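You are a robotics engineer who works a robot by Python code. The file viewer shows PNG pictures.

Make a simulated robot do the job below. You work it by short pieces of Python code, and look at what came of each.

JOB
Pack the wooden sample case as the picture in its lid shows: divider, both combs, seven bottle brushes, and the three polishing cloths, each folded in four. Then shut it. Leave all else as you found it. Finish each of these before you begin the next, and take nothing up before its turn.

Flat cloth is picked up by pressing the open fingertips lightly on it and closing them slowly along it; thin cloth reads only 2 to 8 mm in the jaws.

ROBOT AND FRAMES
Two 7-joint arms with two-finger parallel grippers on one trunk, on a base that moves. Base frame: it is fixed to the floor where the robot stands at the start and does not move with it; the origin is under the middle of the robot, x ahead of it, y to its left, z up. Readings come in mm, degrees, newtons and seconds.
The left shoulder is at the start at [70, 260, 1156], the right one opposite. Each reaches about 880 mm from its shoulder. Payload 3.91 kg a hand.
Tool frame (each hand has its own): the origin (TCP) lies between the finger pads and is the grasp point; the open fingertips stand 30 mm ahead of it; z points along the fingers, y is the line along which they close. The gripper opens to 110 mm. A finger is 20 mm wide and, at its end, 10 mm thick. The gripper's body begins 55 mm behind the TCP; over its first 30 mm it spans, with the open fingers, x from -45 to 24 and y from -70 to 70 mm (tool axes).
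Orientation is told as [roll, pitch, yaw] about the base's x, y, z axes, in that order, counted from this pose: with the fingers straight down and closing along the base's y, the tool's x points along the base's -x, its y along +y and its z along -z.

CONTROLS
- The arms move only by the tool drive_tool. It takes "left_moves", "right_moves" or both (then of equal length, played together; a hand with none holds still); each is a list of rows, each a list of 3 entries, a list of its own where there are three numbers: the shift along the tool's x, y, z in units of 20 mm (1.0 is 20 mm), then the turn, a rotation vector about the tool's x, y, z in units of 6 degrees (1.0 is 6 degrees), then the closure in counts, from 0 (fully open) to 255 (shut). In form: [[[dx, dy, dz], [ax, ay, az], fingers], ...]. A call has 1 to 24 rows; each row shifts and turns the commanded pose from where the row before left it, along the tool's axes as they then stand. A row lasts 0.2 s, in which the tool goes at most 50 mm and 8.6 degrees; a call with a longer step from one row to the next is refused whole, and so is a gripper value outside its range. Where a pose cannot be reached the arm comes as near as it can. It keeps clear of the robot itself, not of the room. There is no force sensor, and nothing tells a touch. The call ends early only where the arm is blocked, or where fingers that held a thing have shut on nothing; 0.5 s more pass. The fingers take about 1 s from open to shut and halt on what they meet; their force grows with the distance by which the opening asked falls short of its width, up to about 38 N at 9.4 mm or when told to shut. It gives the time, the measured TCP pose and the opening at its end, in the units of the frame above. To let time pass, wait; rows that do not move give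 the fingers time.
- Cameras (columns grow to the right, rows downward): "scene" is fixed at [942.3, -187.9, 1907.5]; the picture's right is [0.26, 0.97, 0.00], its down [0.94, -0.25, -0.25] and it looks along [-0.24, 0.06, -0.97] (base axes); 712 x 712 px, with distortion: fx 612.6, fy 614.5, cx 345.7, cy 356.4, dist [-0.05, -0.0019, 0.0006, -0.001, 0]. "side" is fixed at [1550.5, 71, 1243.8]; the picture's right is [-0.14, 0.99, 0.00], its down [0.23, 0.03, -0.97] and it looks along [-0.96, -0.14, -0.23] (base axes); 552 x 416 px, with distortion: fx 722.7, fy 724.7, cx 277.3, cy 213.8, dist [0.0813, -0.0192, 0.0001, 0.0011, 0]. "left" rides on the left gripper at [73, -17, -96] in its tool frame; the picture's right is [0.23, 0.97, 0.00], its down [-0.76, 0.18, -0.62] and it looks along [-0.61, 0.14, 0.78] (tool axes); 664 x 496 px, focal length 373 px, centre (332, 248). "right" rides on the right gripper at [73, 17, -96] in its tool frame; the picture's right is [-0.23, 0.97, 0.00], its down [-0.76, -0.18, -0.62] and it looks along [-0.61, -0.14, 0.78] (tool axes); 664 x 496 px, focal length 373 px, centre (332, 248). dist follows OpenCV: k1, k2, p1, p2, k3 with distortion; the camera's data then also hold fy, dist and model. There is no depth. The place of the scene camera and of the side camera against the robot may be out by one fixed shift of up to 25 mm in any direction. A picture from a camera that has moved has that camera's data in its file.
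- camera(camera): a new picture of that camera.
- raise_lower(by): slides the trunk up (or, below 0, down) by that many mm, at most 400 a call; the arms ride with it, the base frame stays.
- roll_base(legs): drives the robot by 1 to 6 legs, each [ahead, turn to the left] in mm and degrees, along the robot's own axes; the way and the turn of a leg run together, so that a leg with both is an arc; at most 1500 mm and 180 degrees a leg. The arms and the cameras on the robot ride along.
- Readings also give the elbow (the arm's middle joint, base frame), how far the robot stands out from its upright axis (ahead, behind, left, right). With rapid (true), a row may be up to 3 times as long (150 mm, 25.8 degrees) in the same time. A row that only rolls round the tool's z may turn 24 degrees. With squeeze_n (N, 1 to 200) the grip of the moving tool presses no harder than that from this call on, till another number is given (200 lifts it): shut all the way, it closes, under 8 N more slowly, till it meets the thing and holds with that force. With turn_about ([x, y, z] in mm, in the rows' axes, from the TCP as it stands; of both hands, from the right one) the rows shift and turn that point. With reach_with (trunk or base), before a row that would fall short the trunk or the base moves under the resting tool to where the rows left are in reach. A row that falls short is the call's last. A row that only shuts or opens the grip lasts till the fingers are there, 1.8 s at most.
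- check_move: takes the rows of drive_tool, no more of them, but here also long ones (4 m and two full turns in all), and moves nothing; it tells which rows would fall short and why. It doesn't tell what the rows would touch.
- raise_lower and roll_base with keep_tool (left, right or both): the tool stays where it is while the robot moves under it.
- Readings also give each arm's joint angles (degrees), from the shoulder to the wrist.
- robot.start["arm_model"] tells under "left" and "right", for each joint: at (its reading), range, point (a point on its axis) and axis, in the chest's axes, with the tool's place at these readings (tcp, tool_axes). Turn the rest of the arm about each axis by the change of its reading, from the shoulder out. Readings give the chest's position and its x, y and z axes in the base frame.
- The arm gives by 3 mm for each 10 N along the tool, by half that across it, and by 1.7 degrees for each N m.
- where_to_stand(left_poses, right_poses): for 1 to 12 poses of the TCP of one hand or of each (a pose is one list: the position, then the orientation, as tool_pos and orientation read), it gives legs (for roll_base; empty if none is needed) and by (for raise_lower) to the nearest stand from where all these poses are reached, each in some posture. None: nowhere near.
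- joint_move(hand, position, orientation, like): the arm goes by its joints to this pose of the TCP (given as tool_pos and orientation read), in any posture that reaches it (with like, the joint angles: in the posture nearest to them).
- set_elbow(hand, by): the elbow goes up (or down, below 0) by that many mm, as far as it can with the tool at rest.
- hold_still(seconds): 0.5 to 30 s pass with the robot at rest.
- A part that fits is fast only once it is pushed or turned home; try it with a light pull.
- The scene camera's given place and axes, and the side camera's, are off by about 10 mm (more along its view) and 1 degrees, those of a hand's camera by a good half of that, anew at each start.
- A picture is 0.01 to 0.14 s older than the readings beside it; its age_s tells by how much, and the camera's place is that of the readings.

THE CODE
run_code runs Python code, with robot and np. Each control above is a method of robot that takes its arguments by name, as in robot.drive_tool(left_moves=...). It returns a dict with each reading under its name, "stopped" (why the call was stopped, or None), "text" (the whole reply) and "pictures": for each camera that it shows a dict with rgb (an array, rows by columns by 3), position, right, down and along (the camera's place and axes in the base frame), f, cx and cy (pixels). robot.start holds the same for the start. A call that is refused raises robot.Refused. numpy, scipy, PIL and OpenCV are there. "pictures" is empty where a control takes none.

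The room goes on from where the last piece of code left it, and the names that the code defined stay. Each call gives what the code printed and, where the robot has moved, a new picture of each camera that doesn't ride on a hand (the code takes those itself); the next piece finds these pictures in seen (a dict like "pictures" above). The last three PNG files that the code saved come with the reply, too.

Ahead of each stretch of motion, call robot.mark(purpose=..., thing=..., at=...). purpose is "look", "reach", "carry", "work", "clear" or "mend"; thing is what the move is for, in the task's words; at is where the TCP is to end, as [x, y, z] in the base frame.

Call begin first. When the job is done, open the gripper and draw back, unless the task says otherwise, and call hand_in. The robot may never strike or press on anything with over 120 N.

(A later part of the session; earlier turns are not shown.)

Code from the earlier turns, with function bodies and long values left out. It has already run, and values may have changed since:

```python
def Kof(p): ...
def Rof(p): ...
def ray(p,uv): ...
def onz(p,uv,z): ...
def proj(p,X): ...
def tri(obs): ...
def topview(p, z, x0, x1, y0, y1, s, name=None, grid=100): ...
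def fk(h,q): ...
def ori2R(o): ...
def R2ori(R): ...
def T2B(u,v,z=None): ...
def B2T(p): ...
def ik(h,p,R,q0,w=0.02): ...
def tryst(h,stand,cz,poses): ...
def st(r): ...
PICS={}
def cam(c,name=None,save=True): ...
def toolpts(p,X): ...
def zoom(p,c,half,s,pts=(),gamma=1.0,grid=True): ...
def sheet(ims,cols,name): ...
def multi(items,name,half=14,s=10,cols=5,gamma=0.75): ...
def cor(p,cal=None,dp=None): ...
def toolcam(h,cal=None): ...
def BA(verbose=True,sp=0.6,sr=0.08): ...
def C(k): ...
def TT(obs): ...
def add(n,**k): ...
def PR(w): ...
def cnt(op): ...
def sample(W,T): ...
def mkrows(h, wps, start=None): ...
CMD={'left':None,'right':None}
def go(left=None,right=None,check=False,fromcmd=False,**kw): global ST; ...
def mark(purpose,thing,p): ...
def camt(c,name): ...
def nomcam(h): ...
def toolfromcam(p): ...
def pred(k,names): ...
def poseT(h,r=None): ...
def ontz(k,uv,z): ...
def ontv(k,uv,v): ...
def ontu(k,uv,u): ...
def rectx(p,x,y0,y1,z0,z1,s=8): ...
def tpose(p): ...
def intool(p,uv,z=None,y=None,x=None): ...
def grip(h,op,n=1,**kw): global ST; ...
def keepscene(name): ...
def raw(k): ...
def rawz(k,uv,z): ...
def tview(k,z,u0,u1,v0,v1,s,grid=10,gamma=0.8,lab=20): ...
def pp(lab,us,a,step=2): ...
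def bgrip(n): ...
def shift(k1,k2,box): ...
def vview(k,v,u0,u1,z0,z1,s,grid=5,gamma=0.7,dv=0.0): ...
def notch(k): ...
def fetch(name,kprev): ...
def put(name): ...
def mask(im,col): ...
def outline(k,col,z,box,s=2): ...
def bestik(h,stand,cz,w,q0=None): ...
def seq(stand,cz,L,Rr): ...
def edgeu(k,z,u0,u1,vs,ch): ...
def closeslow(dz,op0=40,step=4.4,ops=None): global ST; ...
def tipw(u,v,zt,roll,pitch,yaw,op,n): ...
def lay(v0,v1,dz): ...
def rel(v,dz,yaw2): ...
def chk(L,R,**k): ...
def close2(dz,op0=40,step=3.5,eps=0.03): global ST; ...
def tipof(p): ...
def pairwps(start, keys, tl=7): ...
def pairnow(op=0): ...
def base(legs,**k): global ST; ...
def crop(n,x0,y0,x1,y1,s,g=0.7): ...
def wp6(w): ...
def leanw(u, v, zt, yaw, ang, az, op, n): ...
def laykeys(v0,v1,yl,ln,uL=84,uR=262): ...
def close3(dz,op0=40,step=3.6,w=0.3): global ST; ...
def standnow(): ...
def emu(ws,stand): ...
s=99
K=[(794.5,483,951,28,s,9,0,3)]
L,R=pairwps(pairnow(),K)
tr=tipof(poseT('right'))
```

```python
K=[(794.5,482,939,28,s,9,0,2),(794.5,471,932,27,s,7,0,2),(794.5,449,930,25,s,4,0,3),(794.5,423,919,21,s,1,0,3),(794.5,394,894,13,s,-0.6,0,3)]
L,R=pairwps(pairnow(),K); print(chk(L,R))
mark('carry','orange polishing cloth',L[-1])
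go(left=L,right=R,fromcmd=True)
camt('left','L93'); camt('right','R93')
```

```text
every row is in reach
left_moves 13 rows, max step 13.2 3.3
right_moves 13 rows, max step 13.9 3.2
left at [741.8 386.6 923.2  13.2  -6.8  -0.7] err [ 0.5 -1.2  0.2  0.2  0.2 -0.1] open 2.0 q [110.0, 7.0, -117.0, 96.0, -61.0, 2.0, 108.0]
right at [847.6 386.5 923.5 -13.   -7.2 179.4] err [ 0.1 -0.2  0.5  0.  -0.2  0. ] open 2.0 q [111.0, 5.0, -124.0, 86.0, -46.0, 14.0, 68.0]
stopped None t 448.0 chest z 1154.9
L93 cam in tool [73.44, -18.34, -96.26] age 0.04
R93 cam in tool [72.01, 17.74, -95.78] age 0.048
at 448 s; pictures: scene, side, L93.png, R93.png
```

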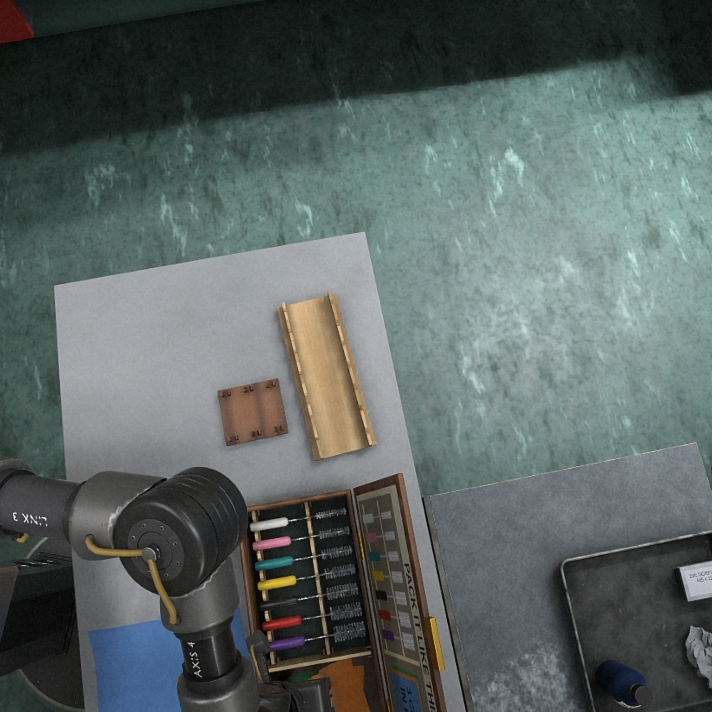

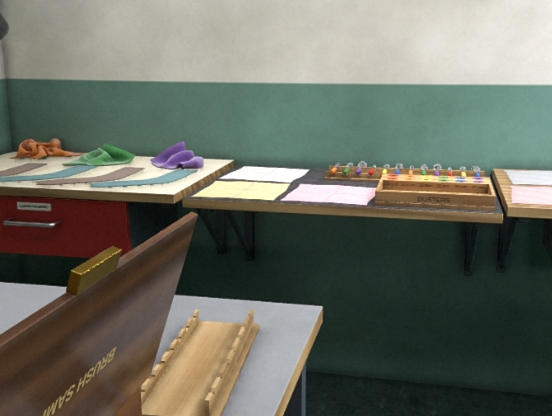

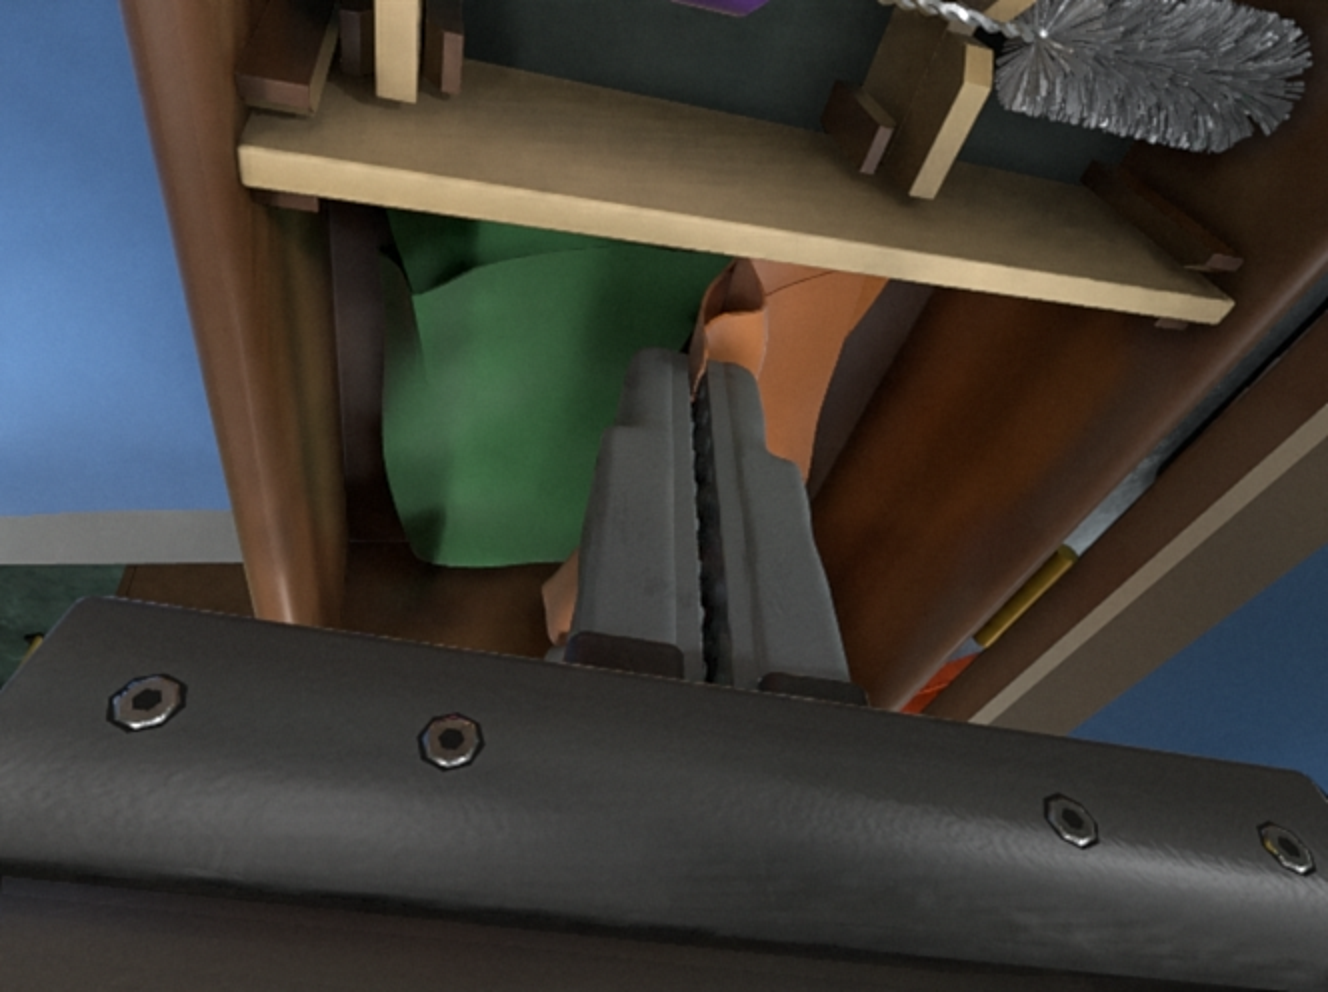

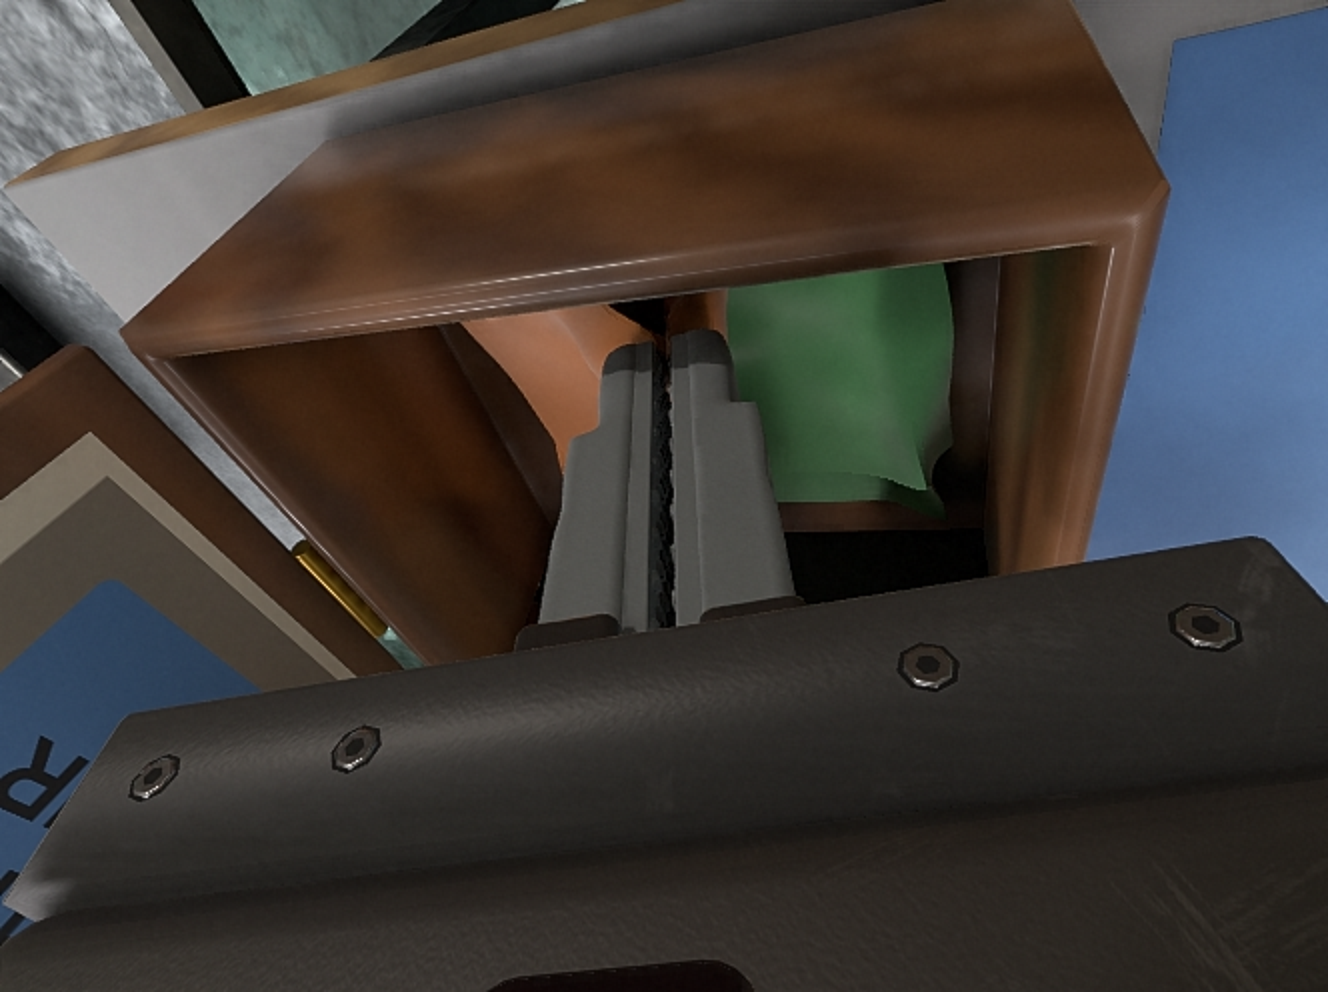

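```python
K=[(794.5,370,866,5,s,-0.6,0,3),(794.5,355,852,0,s,-0.6,0,3)]
L,R=pairwps(pairnow(),K); print(chk(L,R))
mark('carry','orange polishing cloth',L[-1])
go(left=L,right=R,fromcmd=True)
camt('left','L94'); camt('right','R94')
```

```text
every row is in reach
left_moves 6 rows, max step 13.0 3.0
right_moves 6 rows, max step 13.0 3.0
left at [741.3 354.8 881.8   0.1  -7.1  -0.3] err [-0.  -0.7  0.1  0.1 -0.1  0.3] open 2.0 q [104.0, 8.0, -116.0, 94.0, -58.0, 11.0, 104.0]
right at [847.7 354.1 881.9   0.   -6.8 179.3] err [ 0.  -0.3  0.1 -0.   0.2 -0.1] open 2.0 q [107.0, 2.0, -127.0, 82.0, -50.0, 25.0, 65.0]
stopped None t 449.7 chest z 1154.8
L94 cam in tool [73.3, -18.28, -96.13] age 0.042
R94 cam in tool [71.84, 17.9, -95.58] age 0.049
at 450 s; pictures: scene, side, L94.png, R94.png
```

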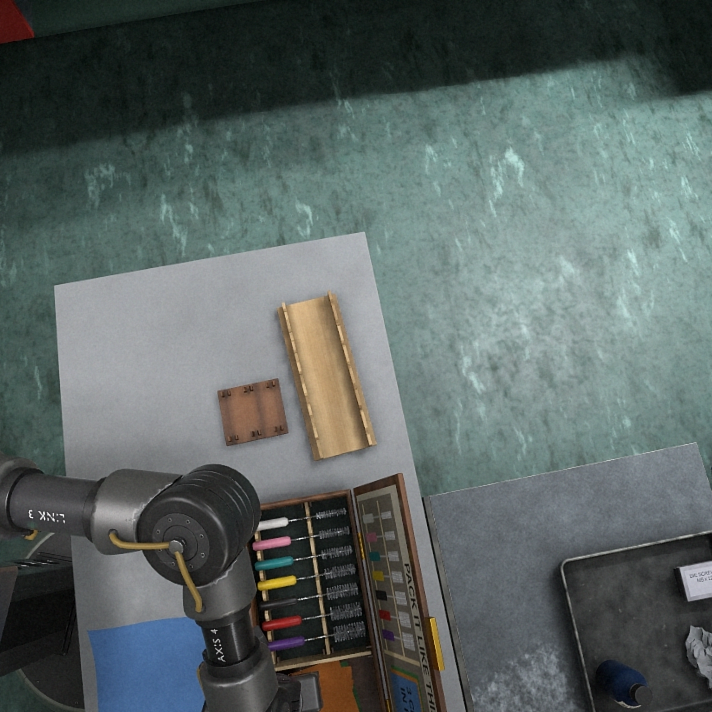

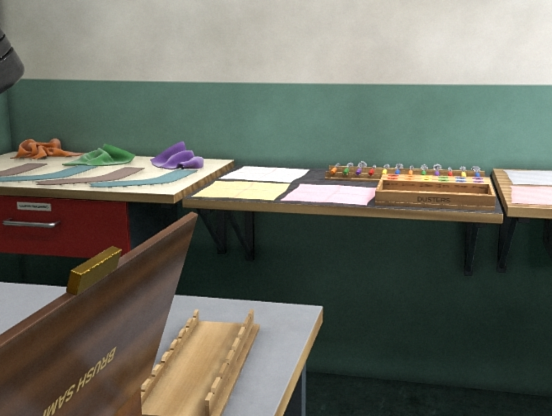

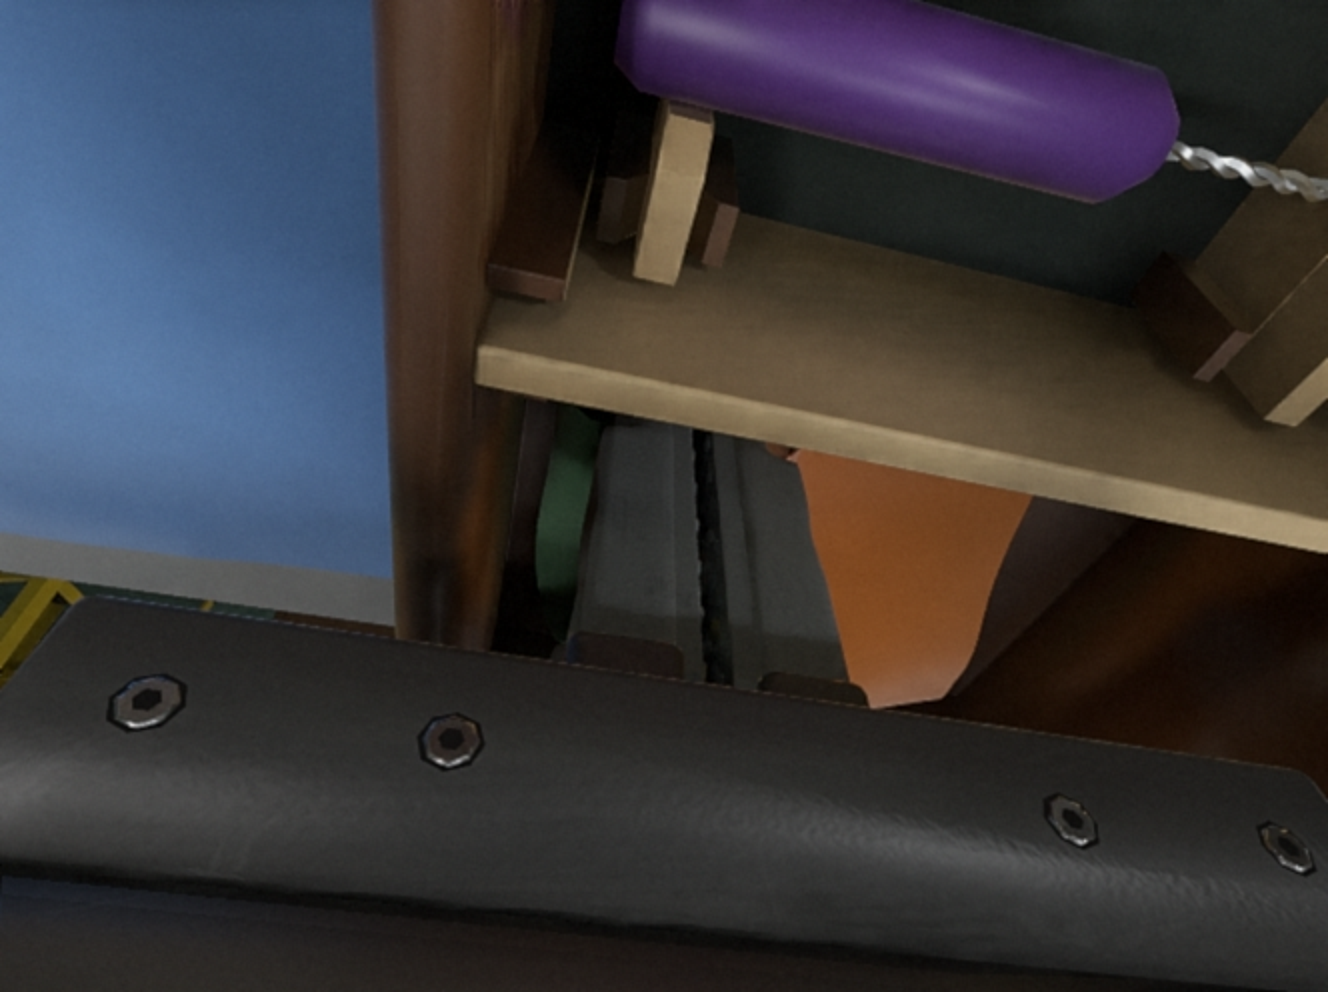

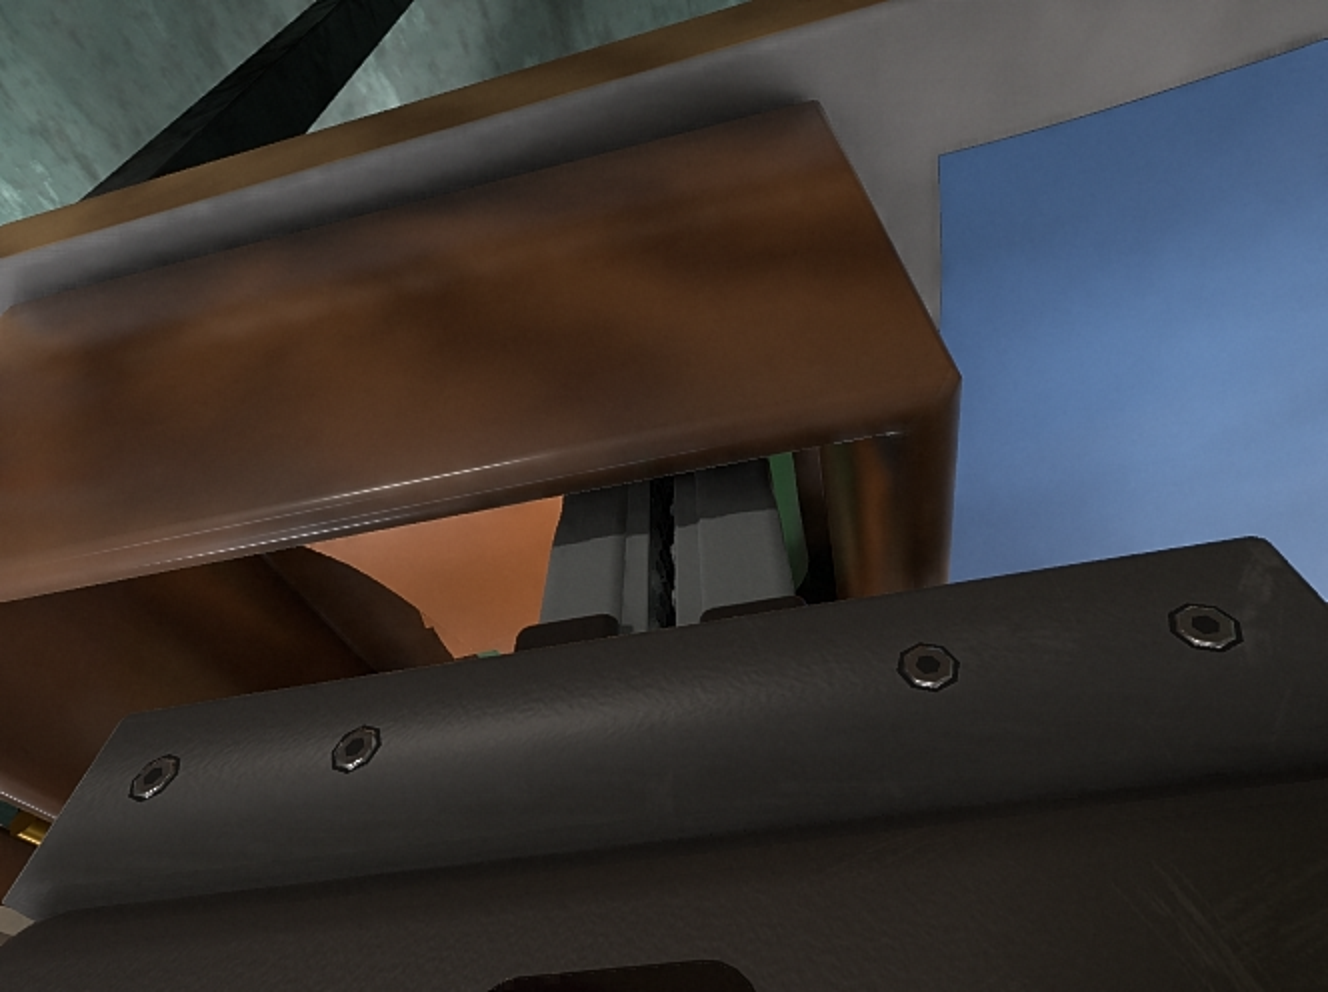

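```python
K=[(794.5,354.5,852,0,s,-0.6,16,3),(794.5,354,874,0,s,-0.6,17,3),(792,355,935,0,s,-0.6,18,3),(780,350,1000,0,104,-0.6,30,4)]
L,R=pairwps(pairnow(),K); print(chk(L,R))
mark('clear','orange polishing cloth',L[-1])
go(left=L,right=R,fromcmd=True)
camt('left','L95'); camt('right','R95')
```

```text
every row is in reach
left_moves 13 rows, max step 23.0 0.0
right_moves 13 rows, max step 23.0 0.0
left at [ 724.6  350.3 1029.8   -0.2   -7.1   -0.6] err [ 0.3 -0.2  0.1 -0.2 -0.1 -0. ] open 31.0 q [119.0, 12.0, -110.0, 97.0, -66.0, 26.0, 105.0]
right at [ 835.7  349.4 1030.1   -0.1   -7.1  179.5] err [ 0.1 -0.   0.3 -0.1 -0.1  0.1] open 31.0 q [123.0, 3.0, -122.0, 83.0, -56.0, 39.0, 66.0]
stopped None t 453.7 chest z 1154.7
L95 cam in tool [73.51, -18.34, -95.86] age 0.046
R95 cam in tool [71.93, 17.87, -95.45] age 0.054
at 454 s; pictures: scene, side, L95.png, R95.png
```

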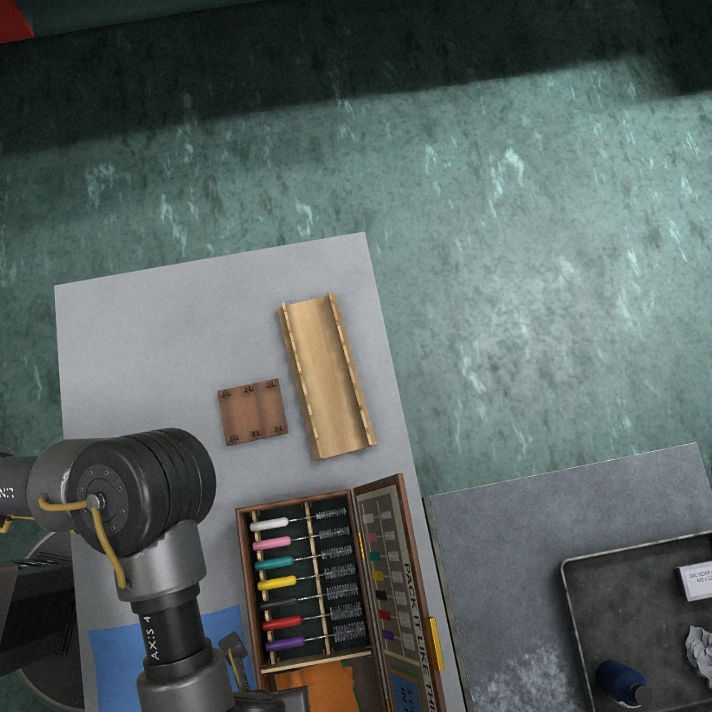

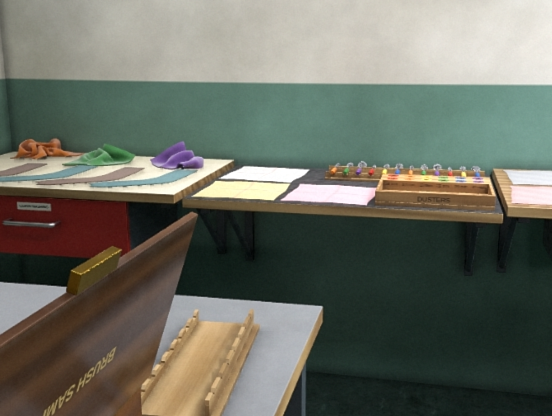

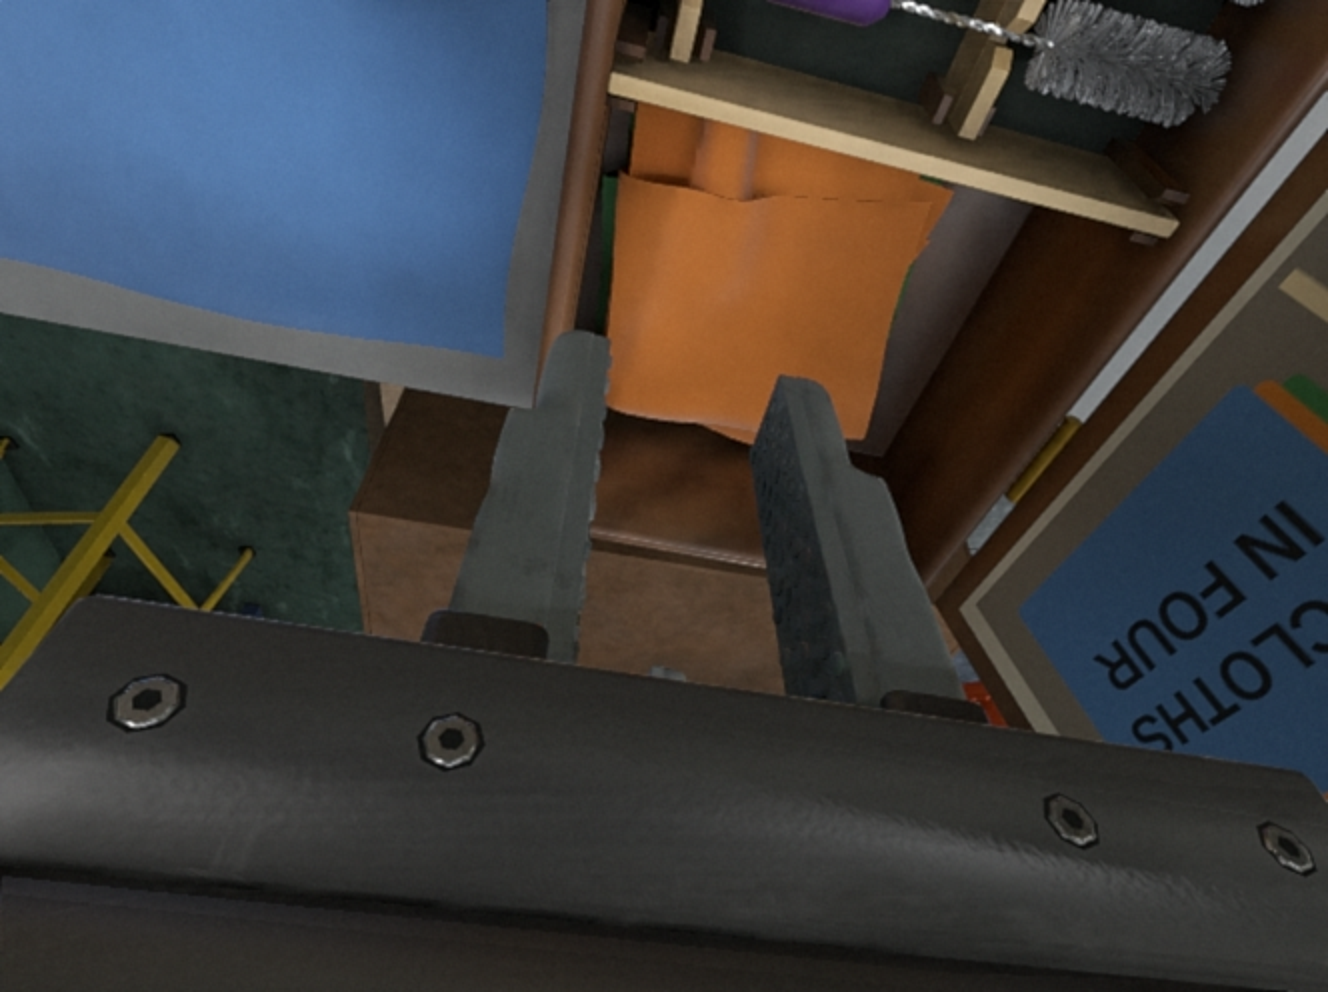

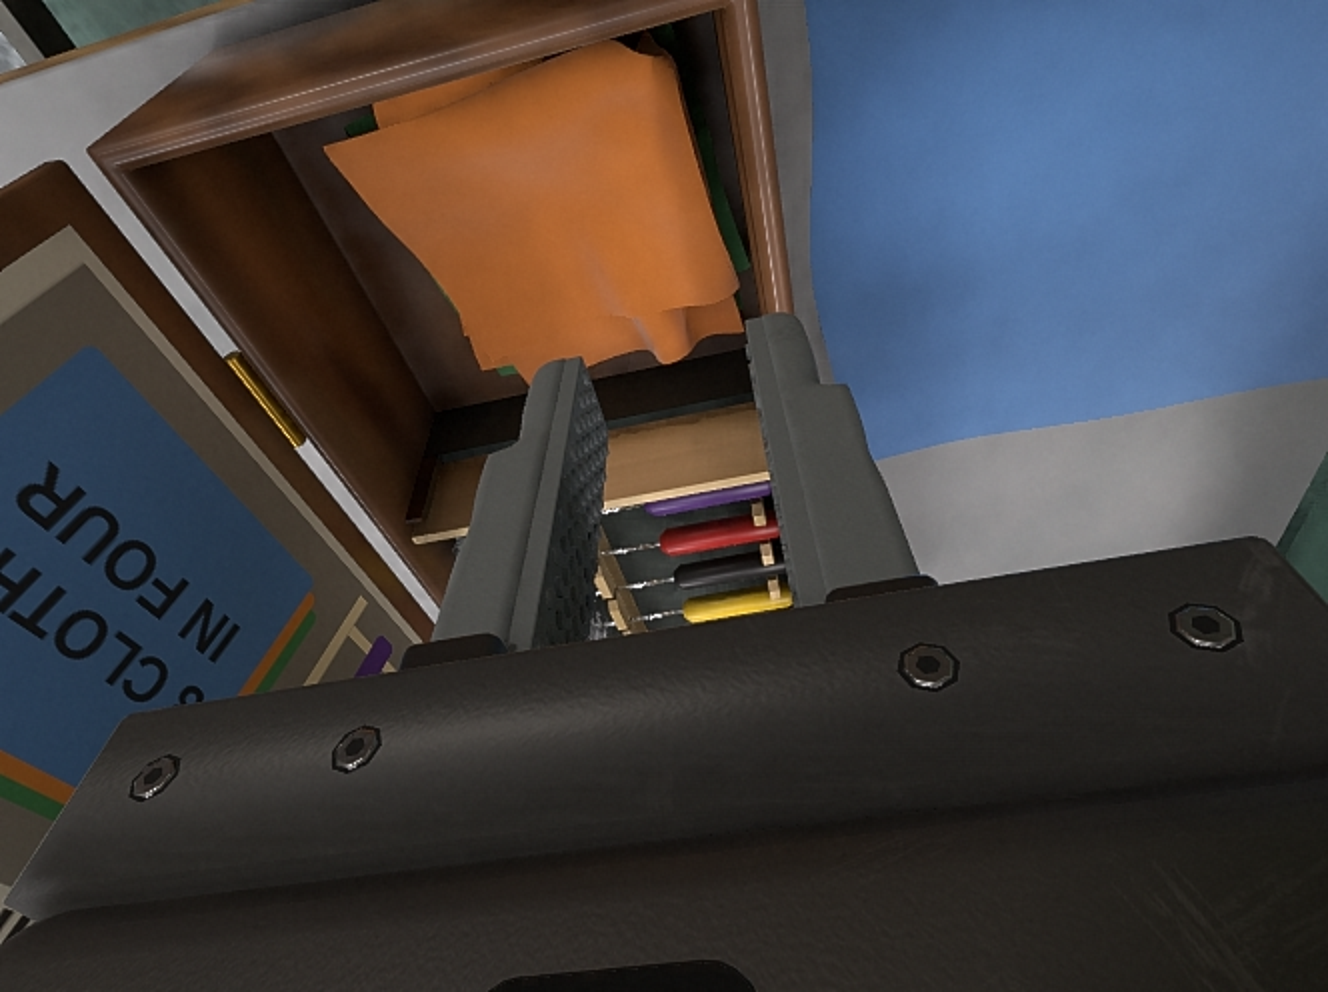

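```python
print('far right top',TT({'L95':(864/2,439/2),'R95':(324/2,147/2)}))
print('near left top',TT({'L95':(620/2,173/2),'R95':(738/2,290/2)}))
print('far left 2',TT({'L95':(951/2,190/2),'R95':(481/2,370/2)}))
print('near right',TT({'L95':(606/2,402/2),'R95':(672/2,56/2)}))
PICS['S95']=seen['scene']; PICS['S95']['cam']='scene'
sheet([tview('L95',842,700,890,310,500,4),tview('R95',842,700,890,310,500,4)],2,'a.png')
sheet([tview('L95',818,590,900,20,330,3),tview('R95',818,590,900,20,330,3)],2,'b.png')
print(standnow())
```

```text
far right top (array([848.2, 464.1, 848.2]), [0.4, 0.4])
near left top (array([754. , 332. , 844.1]), [1.4, 1.4])
far left 2 (array([736.8, 454.9, 833. ]), [1.8, 1.8])
near right (array([848.5, 341. , 856.7]), [1.0, 1.0])
(np.float64(619.5039911658313), np.float64(-171.11415759546475), np.float64(71.3))
at 454 s; pictures: a.png, b.png
```

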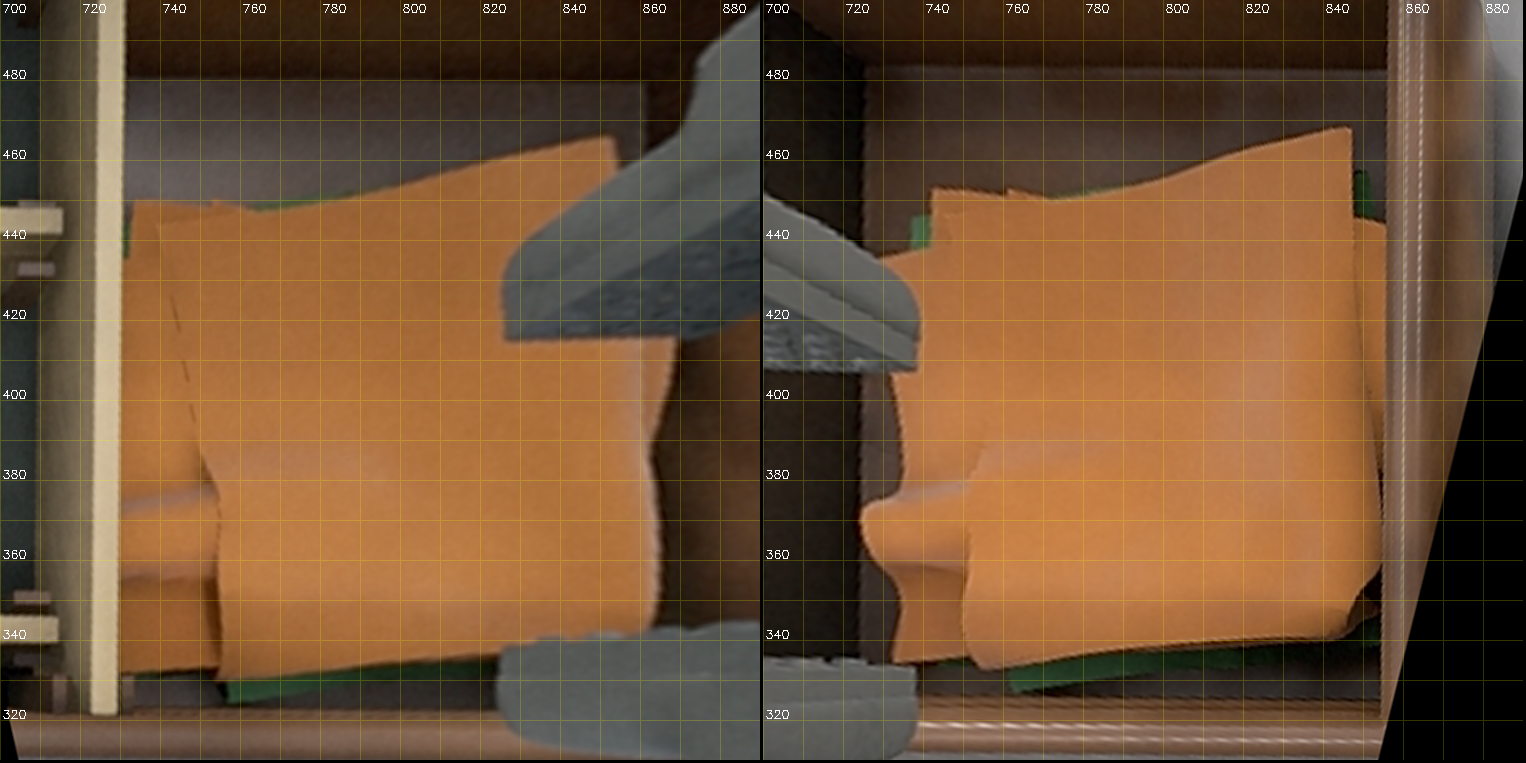

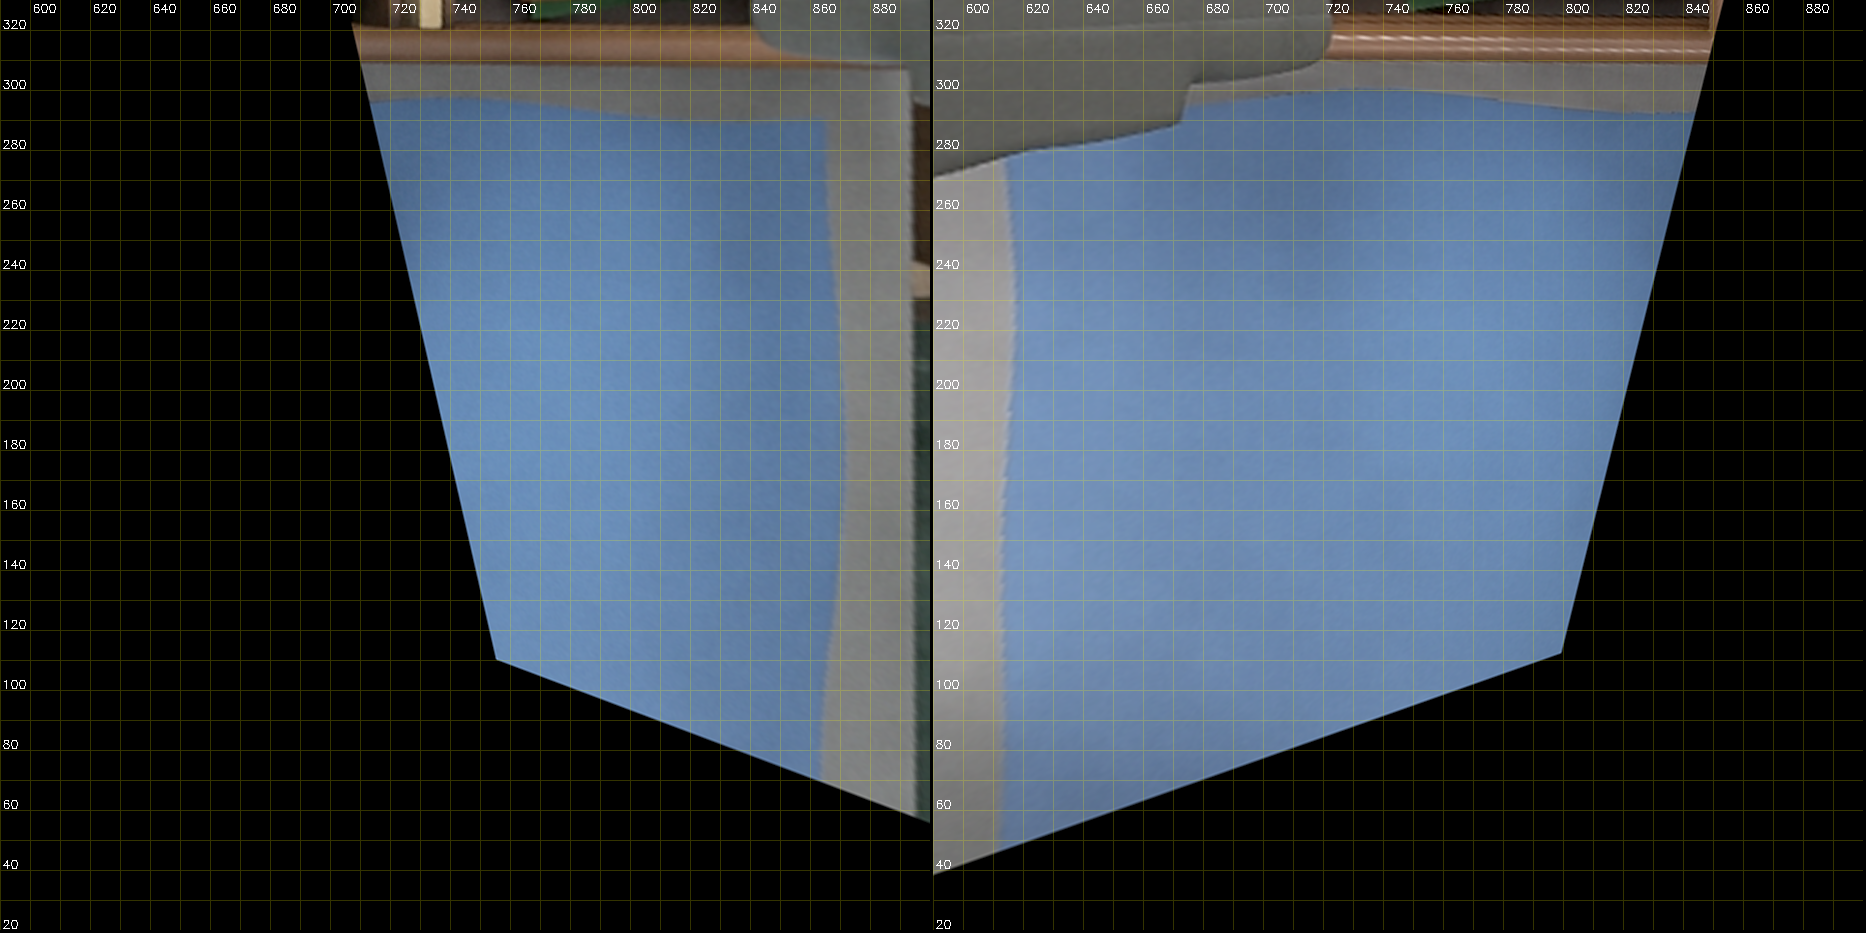

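```python
print('box corner',TT({'L95':(352/2,512/2),'L90':(378/2,440/2)}))
am=robot.start['arm_model']; print([ (j['range']) for j in am['right']['joints']] if 'joints' in am['right'] else am['right'])
def backstand(d,turn=0):
    s0=standnow(); a=np.radians(s0[2]+turn/2); return (s0[0]+d*np.cos(a),s0[1]+d*np.sin(a),s0[2]+turn)
def planB(yr,u0=665):
    prof=[(0,951,0),(60,908,7),(100,873,13),(142,829,20)]
    L=[tipw(730,300,960,0,0,-45,40,1),tipw(736,284,880,0,0,-90,40,1),tipw(736,284,819,0,0,-90,40,1),tipw(720,280,900,0,0,-90,0,1)]+[leanw(u0+d,274,z,-90,a,180,0,1) for d,z,a in prof]
    ym=135 if yr==90 else 225
    R=[tipw(810,200,980,0,0,ym,40,1),tipw(736,62,880,0,0,yr,40,1),tipw(736,62,819,0,0,yr,40,1),tipw(720,58,900,0,0,yr,0,1)]+[leanw(u0+d,52,z,yr,a,180,0,1) for d,z,a in prof]
    L+=[tipw(u0+120,260,900,0,0,-80,40,1),tipw(u0+40,220,900,0,-4,-40,40,1)]; R+=[tipw(u0+160,60,900,0,0,yr,40,1),tipw(u0+170,110,900,0,-4,ym,40,1)]
    for k in [(u0+92,160,868,0,108,0,40),(u0+92,160,820,0,108,0,40),(u0+100,180,960,0,102,0,0),(790,340,1052,0,100,0,0),(794,408,1050,4,99,0,0),(794,453,990,17,99,0,0),(794,480,955,28,99,-8,0),(794,423,927,21,99,0,0),(794,355,862,0,99,0,0)]:
        l,r=pairwps(k,[(*k,1)]); L+=l; R+=r
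    return L,R
for d,t in [(0,0),(-50,0),(-80,0),(-70,-15)]:
    for yr in (90,270):
        L,R=planB(yr); sd=backstand(d,t)
        print(d,t,yr,np.round(sd),chk(emu(L,sd),emu(R,sd))[:500]); print()
```

```text
box corner (array([1014.8,  204.1,  803.8]), [0.3, 0.3])
{'at': [151.47, 26.24, -101.97, 121.01, -72.97, 54.9, -172.39], 'range': [[-66.0, 170.0], [-23.0, 147.0], [-147.0, 147.0], [2.0, 144.0], [-84.0, 84.0], [-115.0, 115.0], [-172.0, 172.0]], 'point': [[69.8, -187.8, 0.1], [69.8, -260.1, 0.1], [118.4, -310.3, 89.6], [243.9, -400.2, 307.0], [287.6, -170.6, 294.1], [350.6, -162.1, 249.8], [350.8, -161.9, 194.8]], 'axis': [[0.0, -1.0, 0.0], [0.8787, 0.0, -0.4774], [0.4282, -0.4422, 0.7881], [-0.8158, 0.186, 0.5476], [0.5673, 0.0731, 0.8203], [-0.1314, 0.9913, 0.0025], [0.0034, 0.003, -1.0]], 'slides': [False, False, False, False, False, False, False], 'tcp': [351.3, -161.5, 59.8], 'tool_axes': [[-1.0, 0.0011, -0.0034], [0.0011, 1.0, 0.003], [0.0034, 0.003, -1.0]]}
0 0 90 [ 620. -171.   71.] left hand would fall short: row 8 (row 8: joint 2, 5 at its end (1 is at the shoulder); short by 10.0 mm and 1.0 degrees; another posture of the arm reaches the last pose; with reach_with the robot looks for a place from which the rows are in reach)
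right hand would fall short: row 2, 3, 4, 5, 6, 7, 8, 9, 10 (row 2: joint 5, 7 at its end (1 is at the shoulder); short by 105.0 mm and 25.0 degrees; another posture of the arm reaches the last pose; with reach_with the robot looks for a place from w

0 0 270 [ 620. -171.   71.] left hand would fall short: row 8 (row 8: joint 2, 5 at its end (1 is at the shoulder); short by 10.0 mm and 1.0 degrees; another posture of the arm reaches the last pose; with reach_with the robot looks for a place from which the rows are in reach)
right hand would fall short: row 6, 7, 8, 9, 10 (row 6: joint 4 at its end (1 is at the shoulder); short by 10.0 mm and 1.0 degrees; another posture of the arm reaches the last pose; with reach_with the robot looks for a place from which the rows are

-50 0 90 [ 603. -218.   71.] left hand would fall short: row 8 (row 8: joint 2, 5 at its end (1 is at the shoulder); short by 29.0 mm and 3.0 degrees; another posture of the arm reaches the last pose; with reach_with the robot looks for a place from which the rows are in reach)
right hand would fall short: row 2, 3, 4, 5, 6, 7, 8, 9, 10 (row 2: joint 7 at its end (1 is at the shoulder); short by 78.0 mm and 19.0 degrees; another posture of the arm reaches the last pose; with reach_with the robot looks for a place from which

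-50 0 270 [ 603. -218.   71.] left hand would fall short: row 8 (row 8: joint 2, 5 at its end (1 is at the shoulder); short by 29.0 mm and 3.0 degrees; another posture of the arm reaches the last pose; with reach_with the robot looks for a place from which the rows are in reach)

-80 0 90 [ 594. -247.   71.] left hand would fall short: row 8, 9 (row 8: joint 2, 5 at its end (1 is at the shoulder); short by 43.0 mm and 5.0 degrees; another posture of the arm reaches the last pose; with reach_with the robot looks for a place from which the rows are in reach)
right hand would fall short: row 2, 3, 4, 5, 6, 7, 8, 9, 10, 15 (row 2: joint 5, 7 at its end (1 is at the shoulder); short by 59.0 mm and 15.0 degrees; another posture of the arm reaches the last pose; with reach_with the robot looks for a place 

-80 0 270 [ 594. -247.   71.] left hand would fall short: row 8, 9 (row 8: joint 2, 5 at its end (1 is at the shoulder); short by 43.0 mm and 5.0 degrees; another posture of the arm reaches the last pose; with reach_with the robot looks for a place from which the rows are in reach)
right hand would fall short: row 15 (row 15: joint 3 at its end (1 is at the shoulder); short by 26.0 mm and 1.0 degrees; another posture of the arm reaches the last pose; with reach_with the robot looks for a place from which the rows are in reac

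-70 -15 90 [ 589. -234.   56.] right hand would fall short: row 2, 3, 4, 5, 6, 7, 9, 14, 15, 16, 17, 18, 19 (row 2: joint 5, 7 at its end (1 is at the shoulder); short by 26.0 mm and 6.0 degrees; no clear posture reaches the last pose from here; it does with the base 200.0 mm ahead and 0.0 to the left and the trunk moved by 150.0; it does with the tool turned by [17.0, 25.0, -3.0] degrees about the base axes; with reach_with the robot looks for a place from which the rows are in reach)

-70 -15 270 [ 589. -234.   56.] right hand would fall short: row 14, 15, 16, 17, 18, 19 (row 14: the arm would meet the robot's body; short by 55.0 mm and 0.0 degrees; no clear posture reaches the last pose from here; it does with the base 200.0 mm ahead and 0.0 to the left and the trunk moved by 150.0; it does with the tool turned by [17.0, 25.0, -3.0] degrees about the base axes; with reach_with the robot looks for a place from which the rows are in reach)
at 454 s; pictures: scene, side
```

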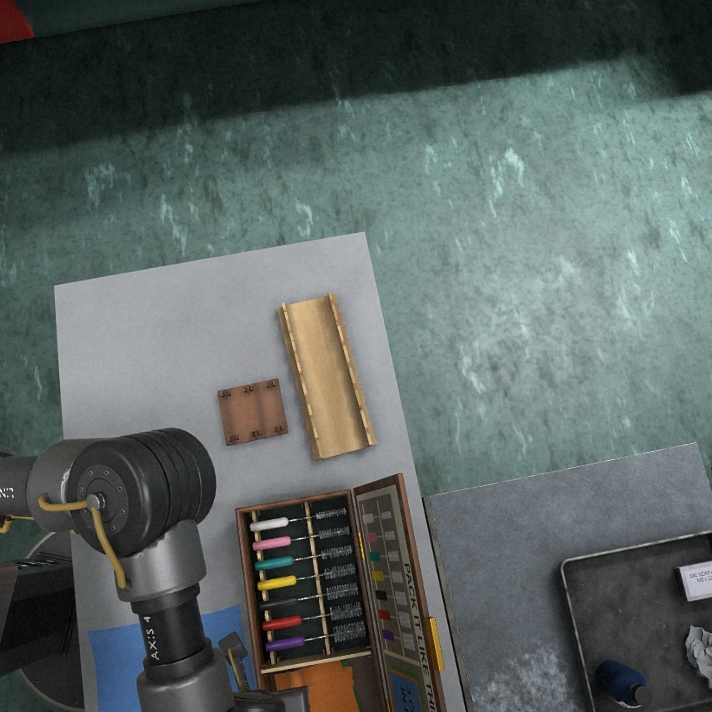

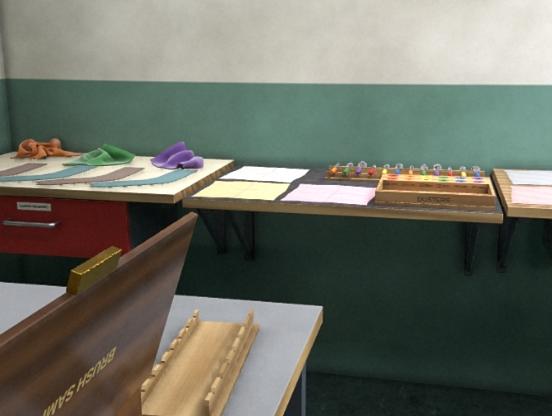

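```python
import re
def brief(t): return ' | '.join(x[:150] for x in t.split('\n'))
for d,t in [(-40,0),(-55,0),(-50,-5)]:
    for u0 in (570,600,630):
        L,R=planB(270,u0); sd=backstand(d,t)
        print(d,t,u0,np.round(sd),brief(chk(emu(L,sd),emu(R,sd))))
```

```text
-40 0 570 [ 607. -209.   71.] right hand would fall short: row 5 (row 5: the arm would meet the robot's body; short by 19.0 mm and 0.0 degrees; another posture of the arm reaches t
-40 0 600 [ 607. -209.   71.] every row is in reach
-40 0 630 [ 607. -209.   71.] every row is in reach
-55 0 570 [ 602. -223.   71.] right hand would fall short: row 5 (row 5: the arm would meet the robot's body; short by 9.0 mm and 0.0 degrees; another posture of the arm reaches th
-55 0 600 [ 602. -223.   71.] every row is in reach
-55 0 630 [ 602. -223.   71.] left hand would fall short: row 8 (row 8: joint 2, 5 at its end (1 is at the shoulder); short by 5.0 mm and 1.0 degrees; another posture of the arm re
-50 -5 570 [ 601. -218.   66.] right hand would fall short: row 5, 15 (row 5: the arm would meet the robot's body; short by 38.0 mm and 0.0 degrees; another posture of the arm reach
-50 -5 600 [ 601. -218.   66.] right hand would fall short: row 15 (row 15: joint 3 at its end (1 is at the shoulder); short by 8.0 mm and 0.0 degrees; another posture of the arm re
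-50 -5 630 [ 601. -218.   66.] right hand would fall short: row 15 (row 15: joint 3 at its end (1 is at the shoulder); short by 9.0 mm and 1.0 degrees; another posture of the arm re
at 454 s; pictures: scene, side
```

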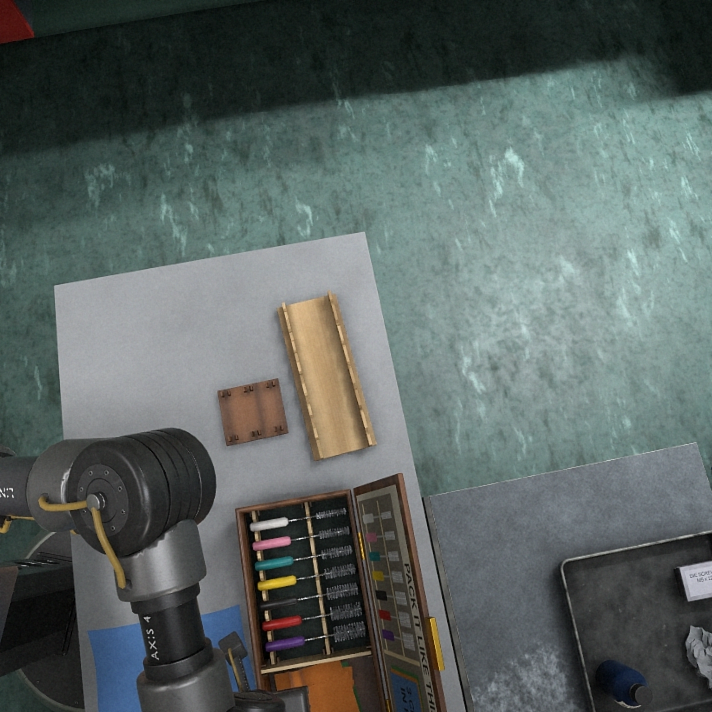

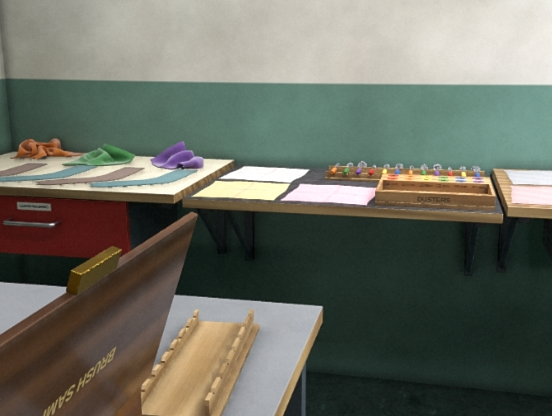

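```python
mark('reach','blue polishing cloth',(736,283,850))
base([[-45,0]])
l0=tipof(CMD['left']); r0=tipof(CMD['right']); print(l0,r0)
L=[tipw(708,305,995,0,-5,-5,34,3),tipw(720,292,960,0,-2,-50,40,7),tipw(735.5,283,880,0,0,-90,40,8)]
R=[tipw(822,240,995,0,-5,186,34,3),tipw(780,115,955,0,-2,230,40,7),tipw(735.5,63,870,0,0,270,40,8)]
print(chk(L,R)); go(left=L,right=R,check=True,fromcmd=True)
```

```text
None t 455.3 base [ 606.8 -211.8] 71.3 chest z 1154.6
[ 710.9  308.6 1028.5   -0.3   -7.1   -0.6] [ 821.8  307.6 1028.9    0.    -7.2  179.4] 31.0 31.0
[714.6 308.4 998.8] [818.  307.7 999.1]
every row is in reach
left_moves 18 rows, max step 12.7 7.9
right_moves 18 rows, max step 25.0 7.4
every row is in reach
at 455 s; pictures: scene, side
```

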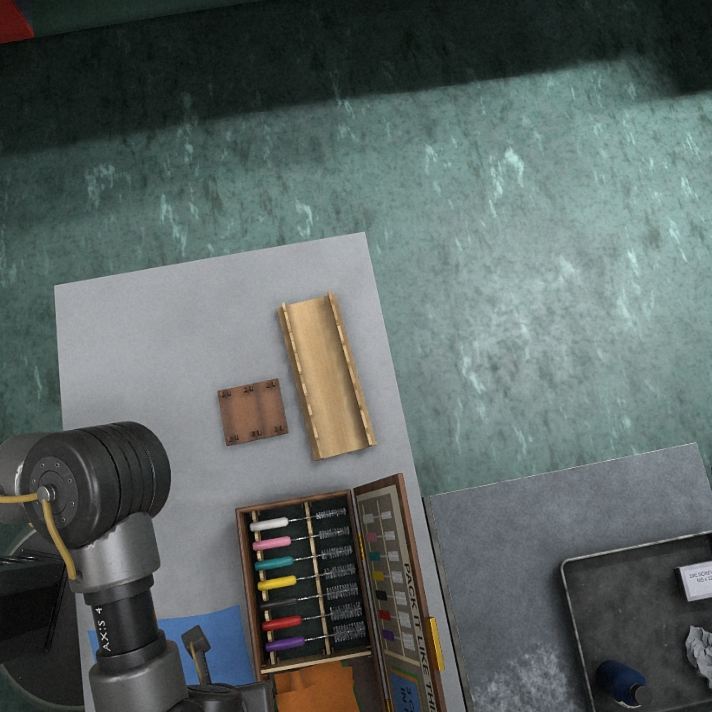

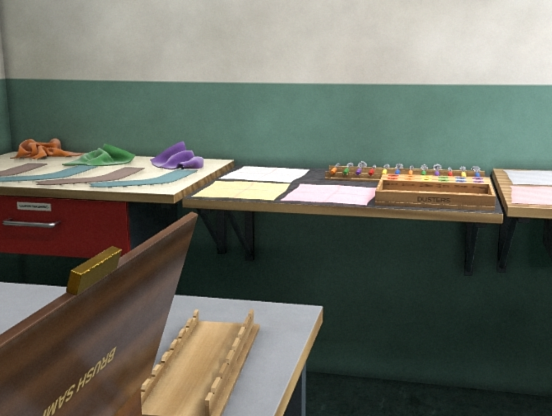

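```python
camt('left','L96'); camt('right','R96')
sheet([tview('L96',819,590,900,20,330,3),tview('R96',819,590,900,20,330,3)],2,'b.png')
def hpts(p):
    R_=ori2R(p[3:6]); P=[]
    for x in np.linspace(-45,24,6):
        for y in np.linspace(-70,70,11):
            for z in (-55,-85,-115): P.append((x,y,z))
    for a in np.linspace(0,6.28,16):
        for z in (-115,-150,-190): P.append((55*np.cos(a),55*np.sin(a),z))
    for x in (50,75,100):
        for y in (-40,0,40): P.append((x,y,-100))
    return np.array(P)@R_.T+p[:3]
from scipy.spatial.distance import cdist
def hclear(L,R):
    SL=mkrows('left',L,CMD['left'])[1]; SR=mkrows('right',R,CMD['right'])[1]
    return [int(cdist(hpts(a),hpts(b)).min()) for a,b in zip(SL,SR)]
print(hclear(L,R))
```

```text
L96 cam in tool [73.4, -18.3, -96.01] age 0.047
R96 cam in tool [71.96, 17.77, -95.77] age 0.022
[32, 33, 33, 32, 26, 21, 19, 24, 41, 53, 59, 63, 55, 52, 51, 55, 62, 69, 71]
at 455 s; pictures: L96.png, R96.png, b.png
```

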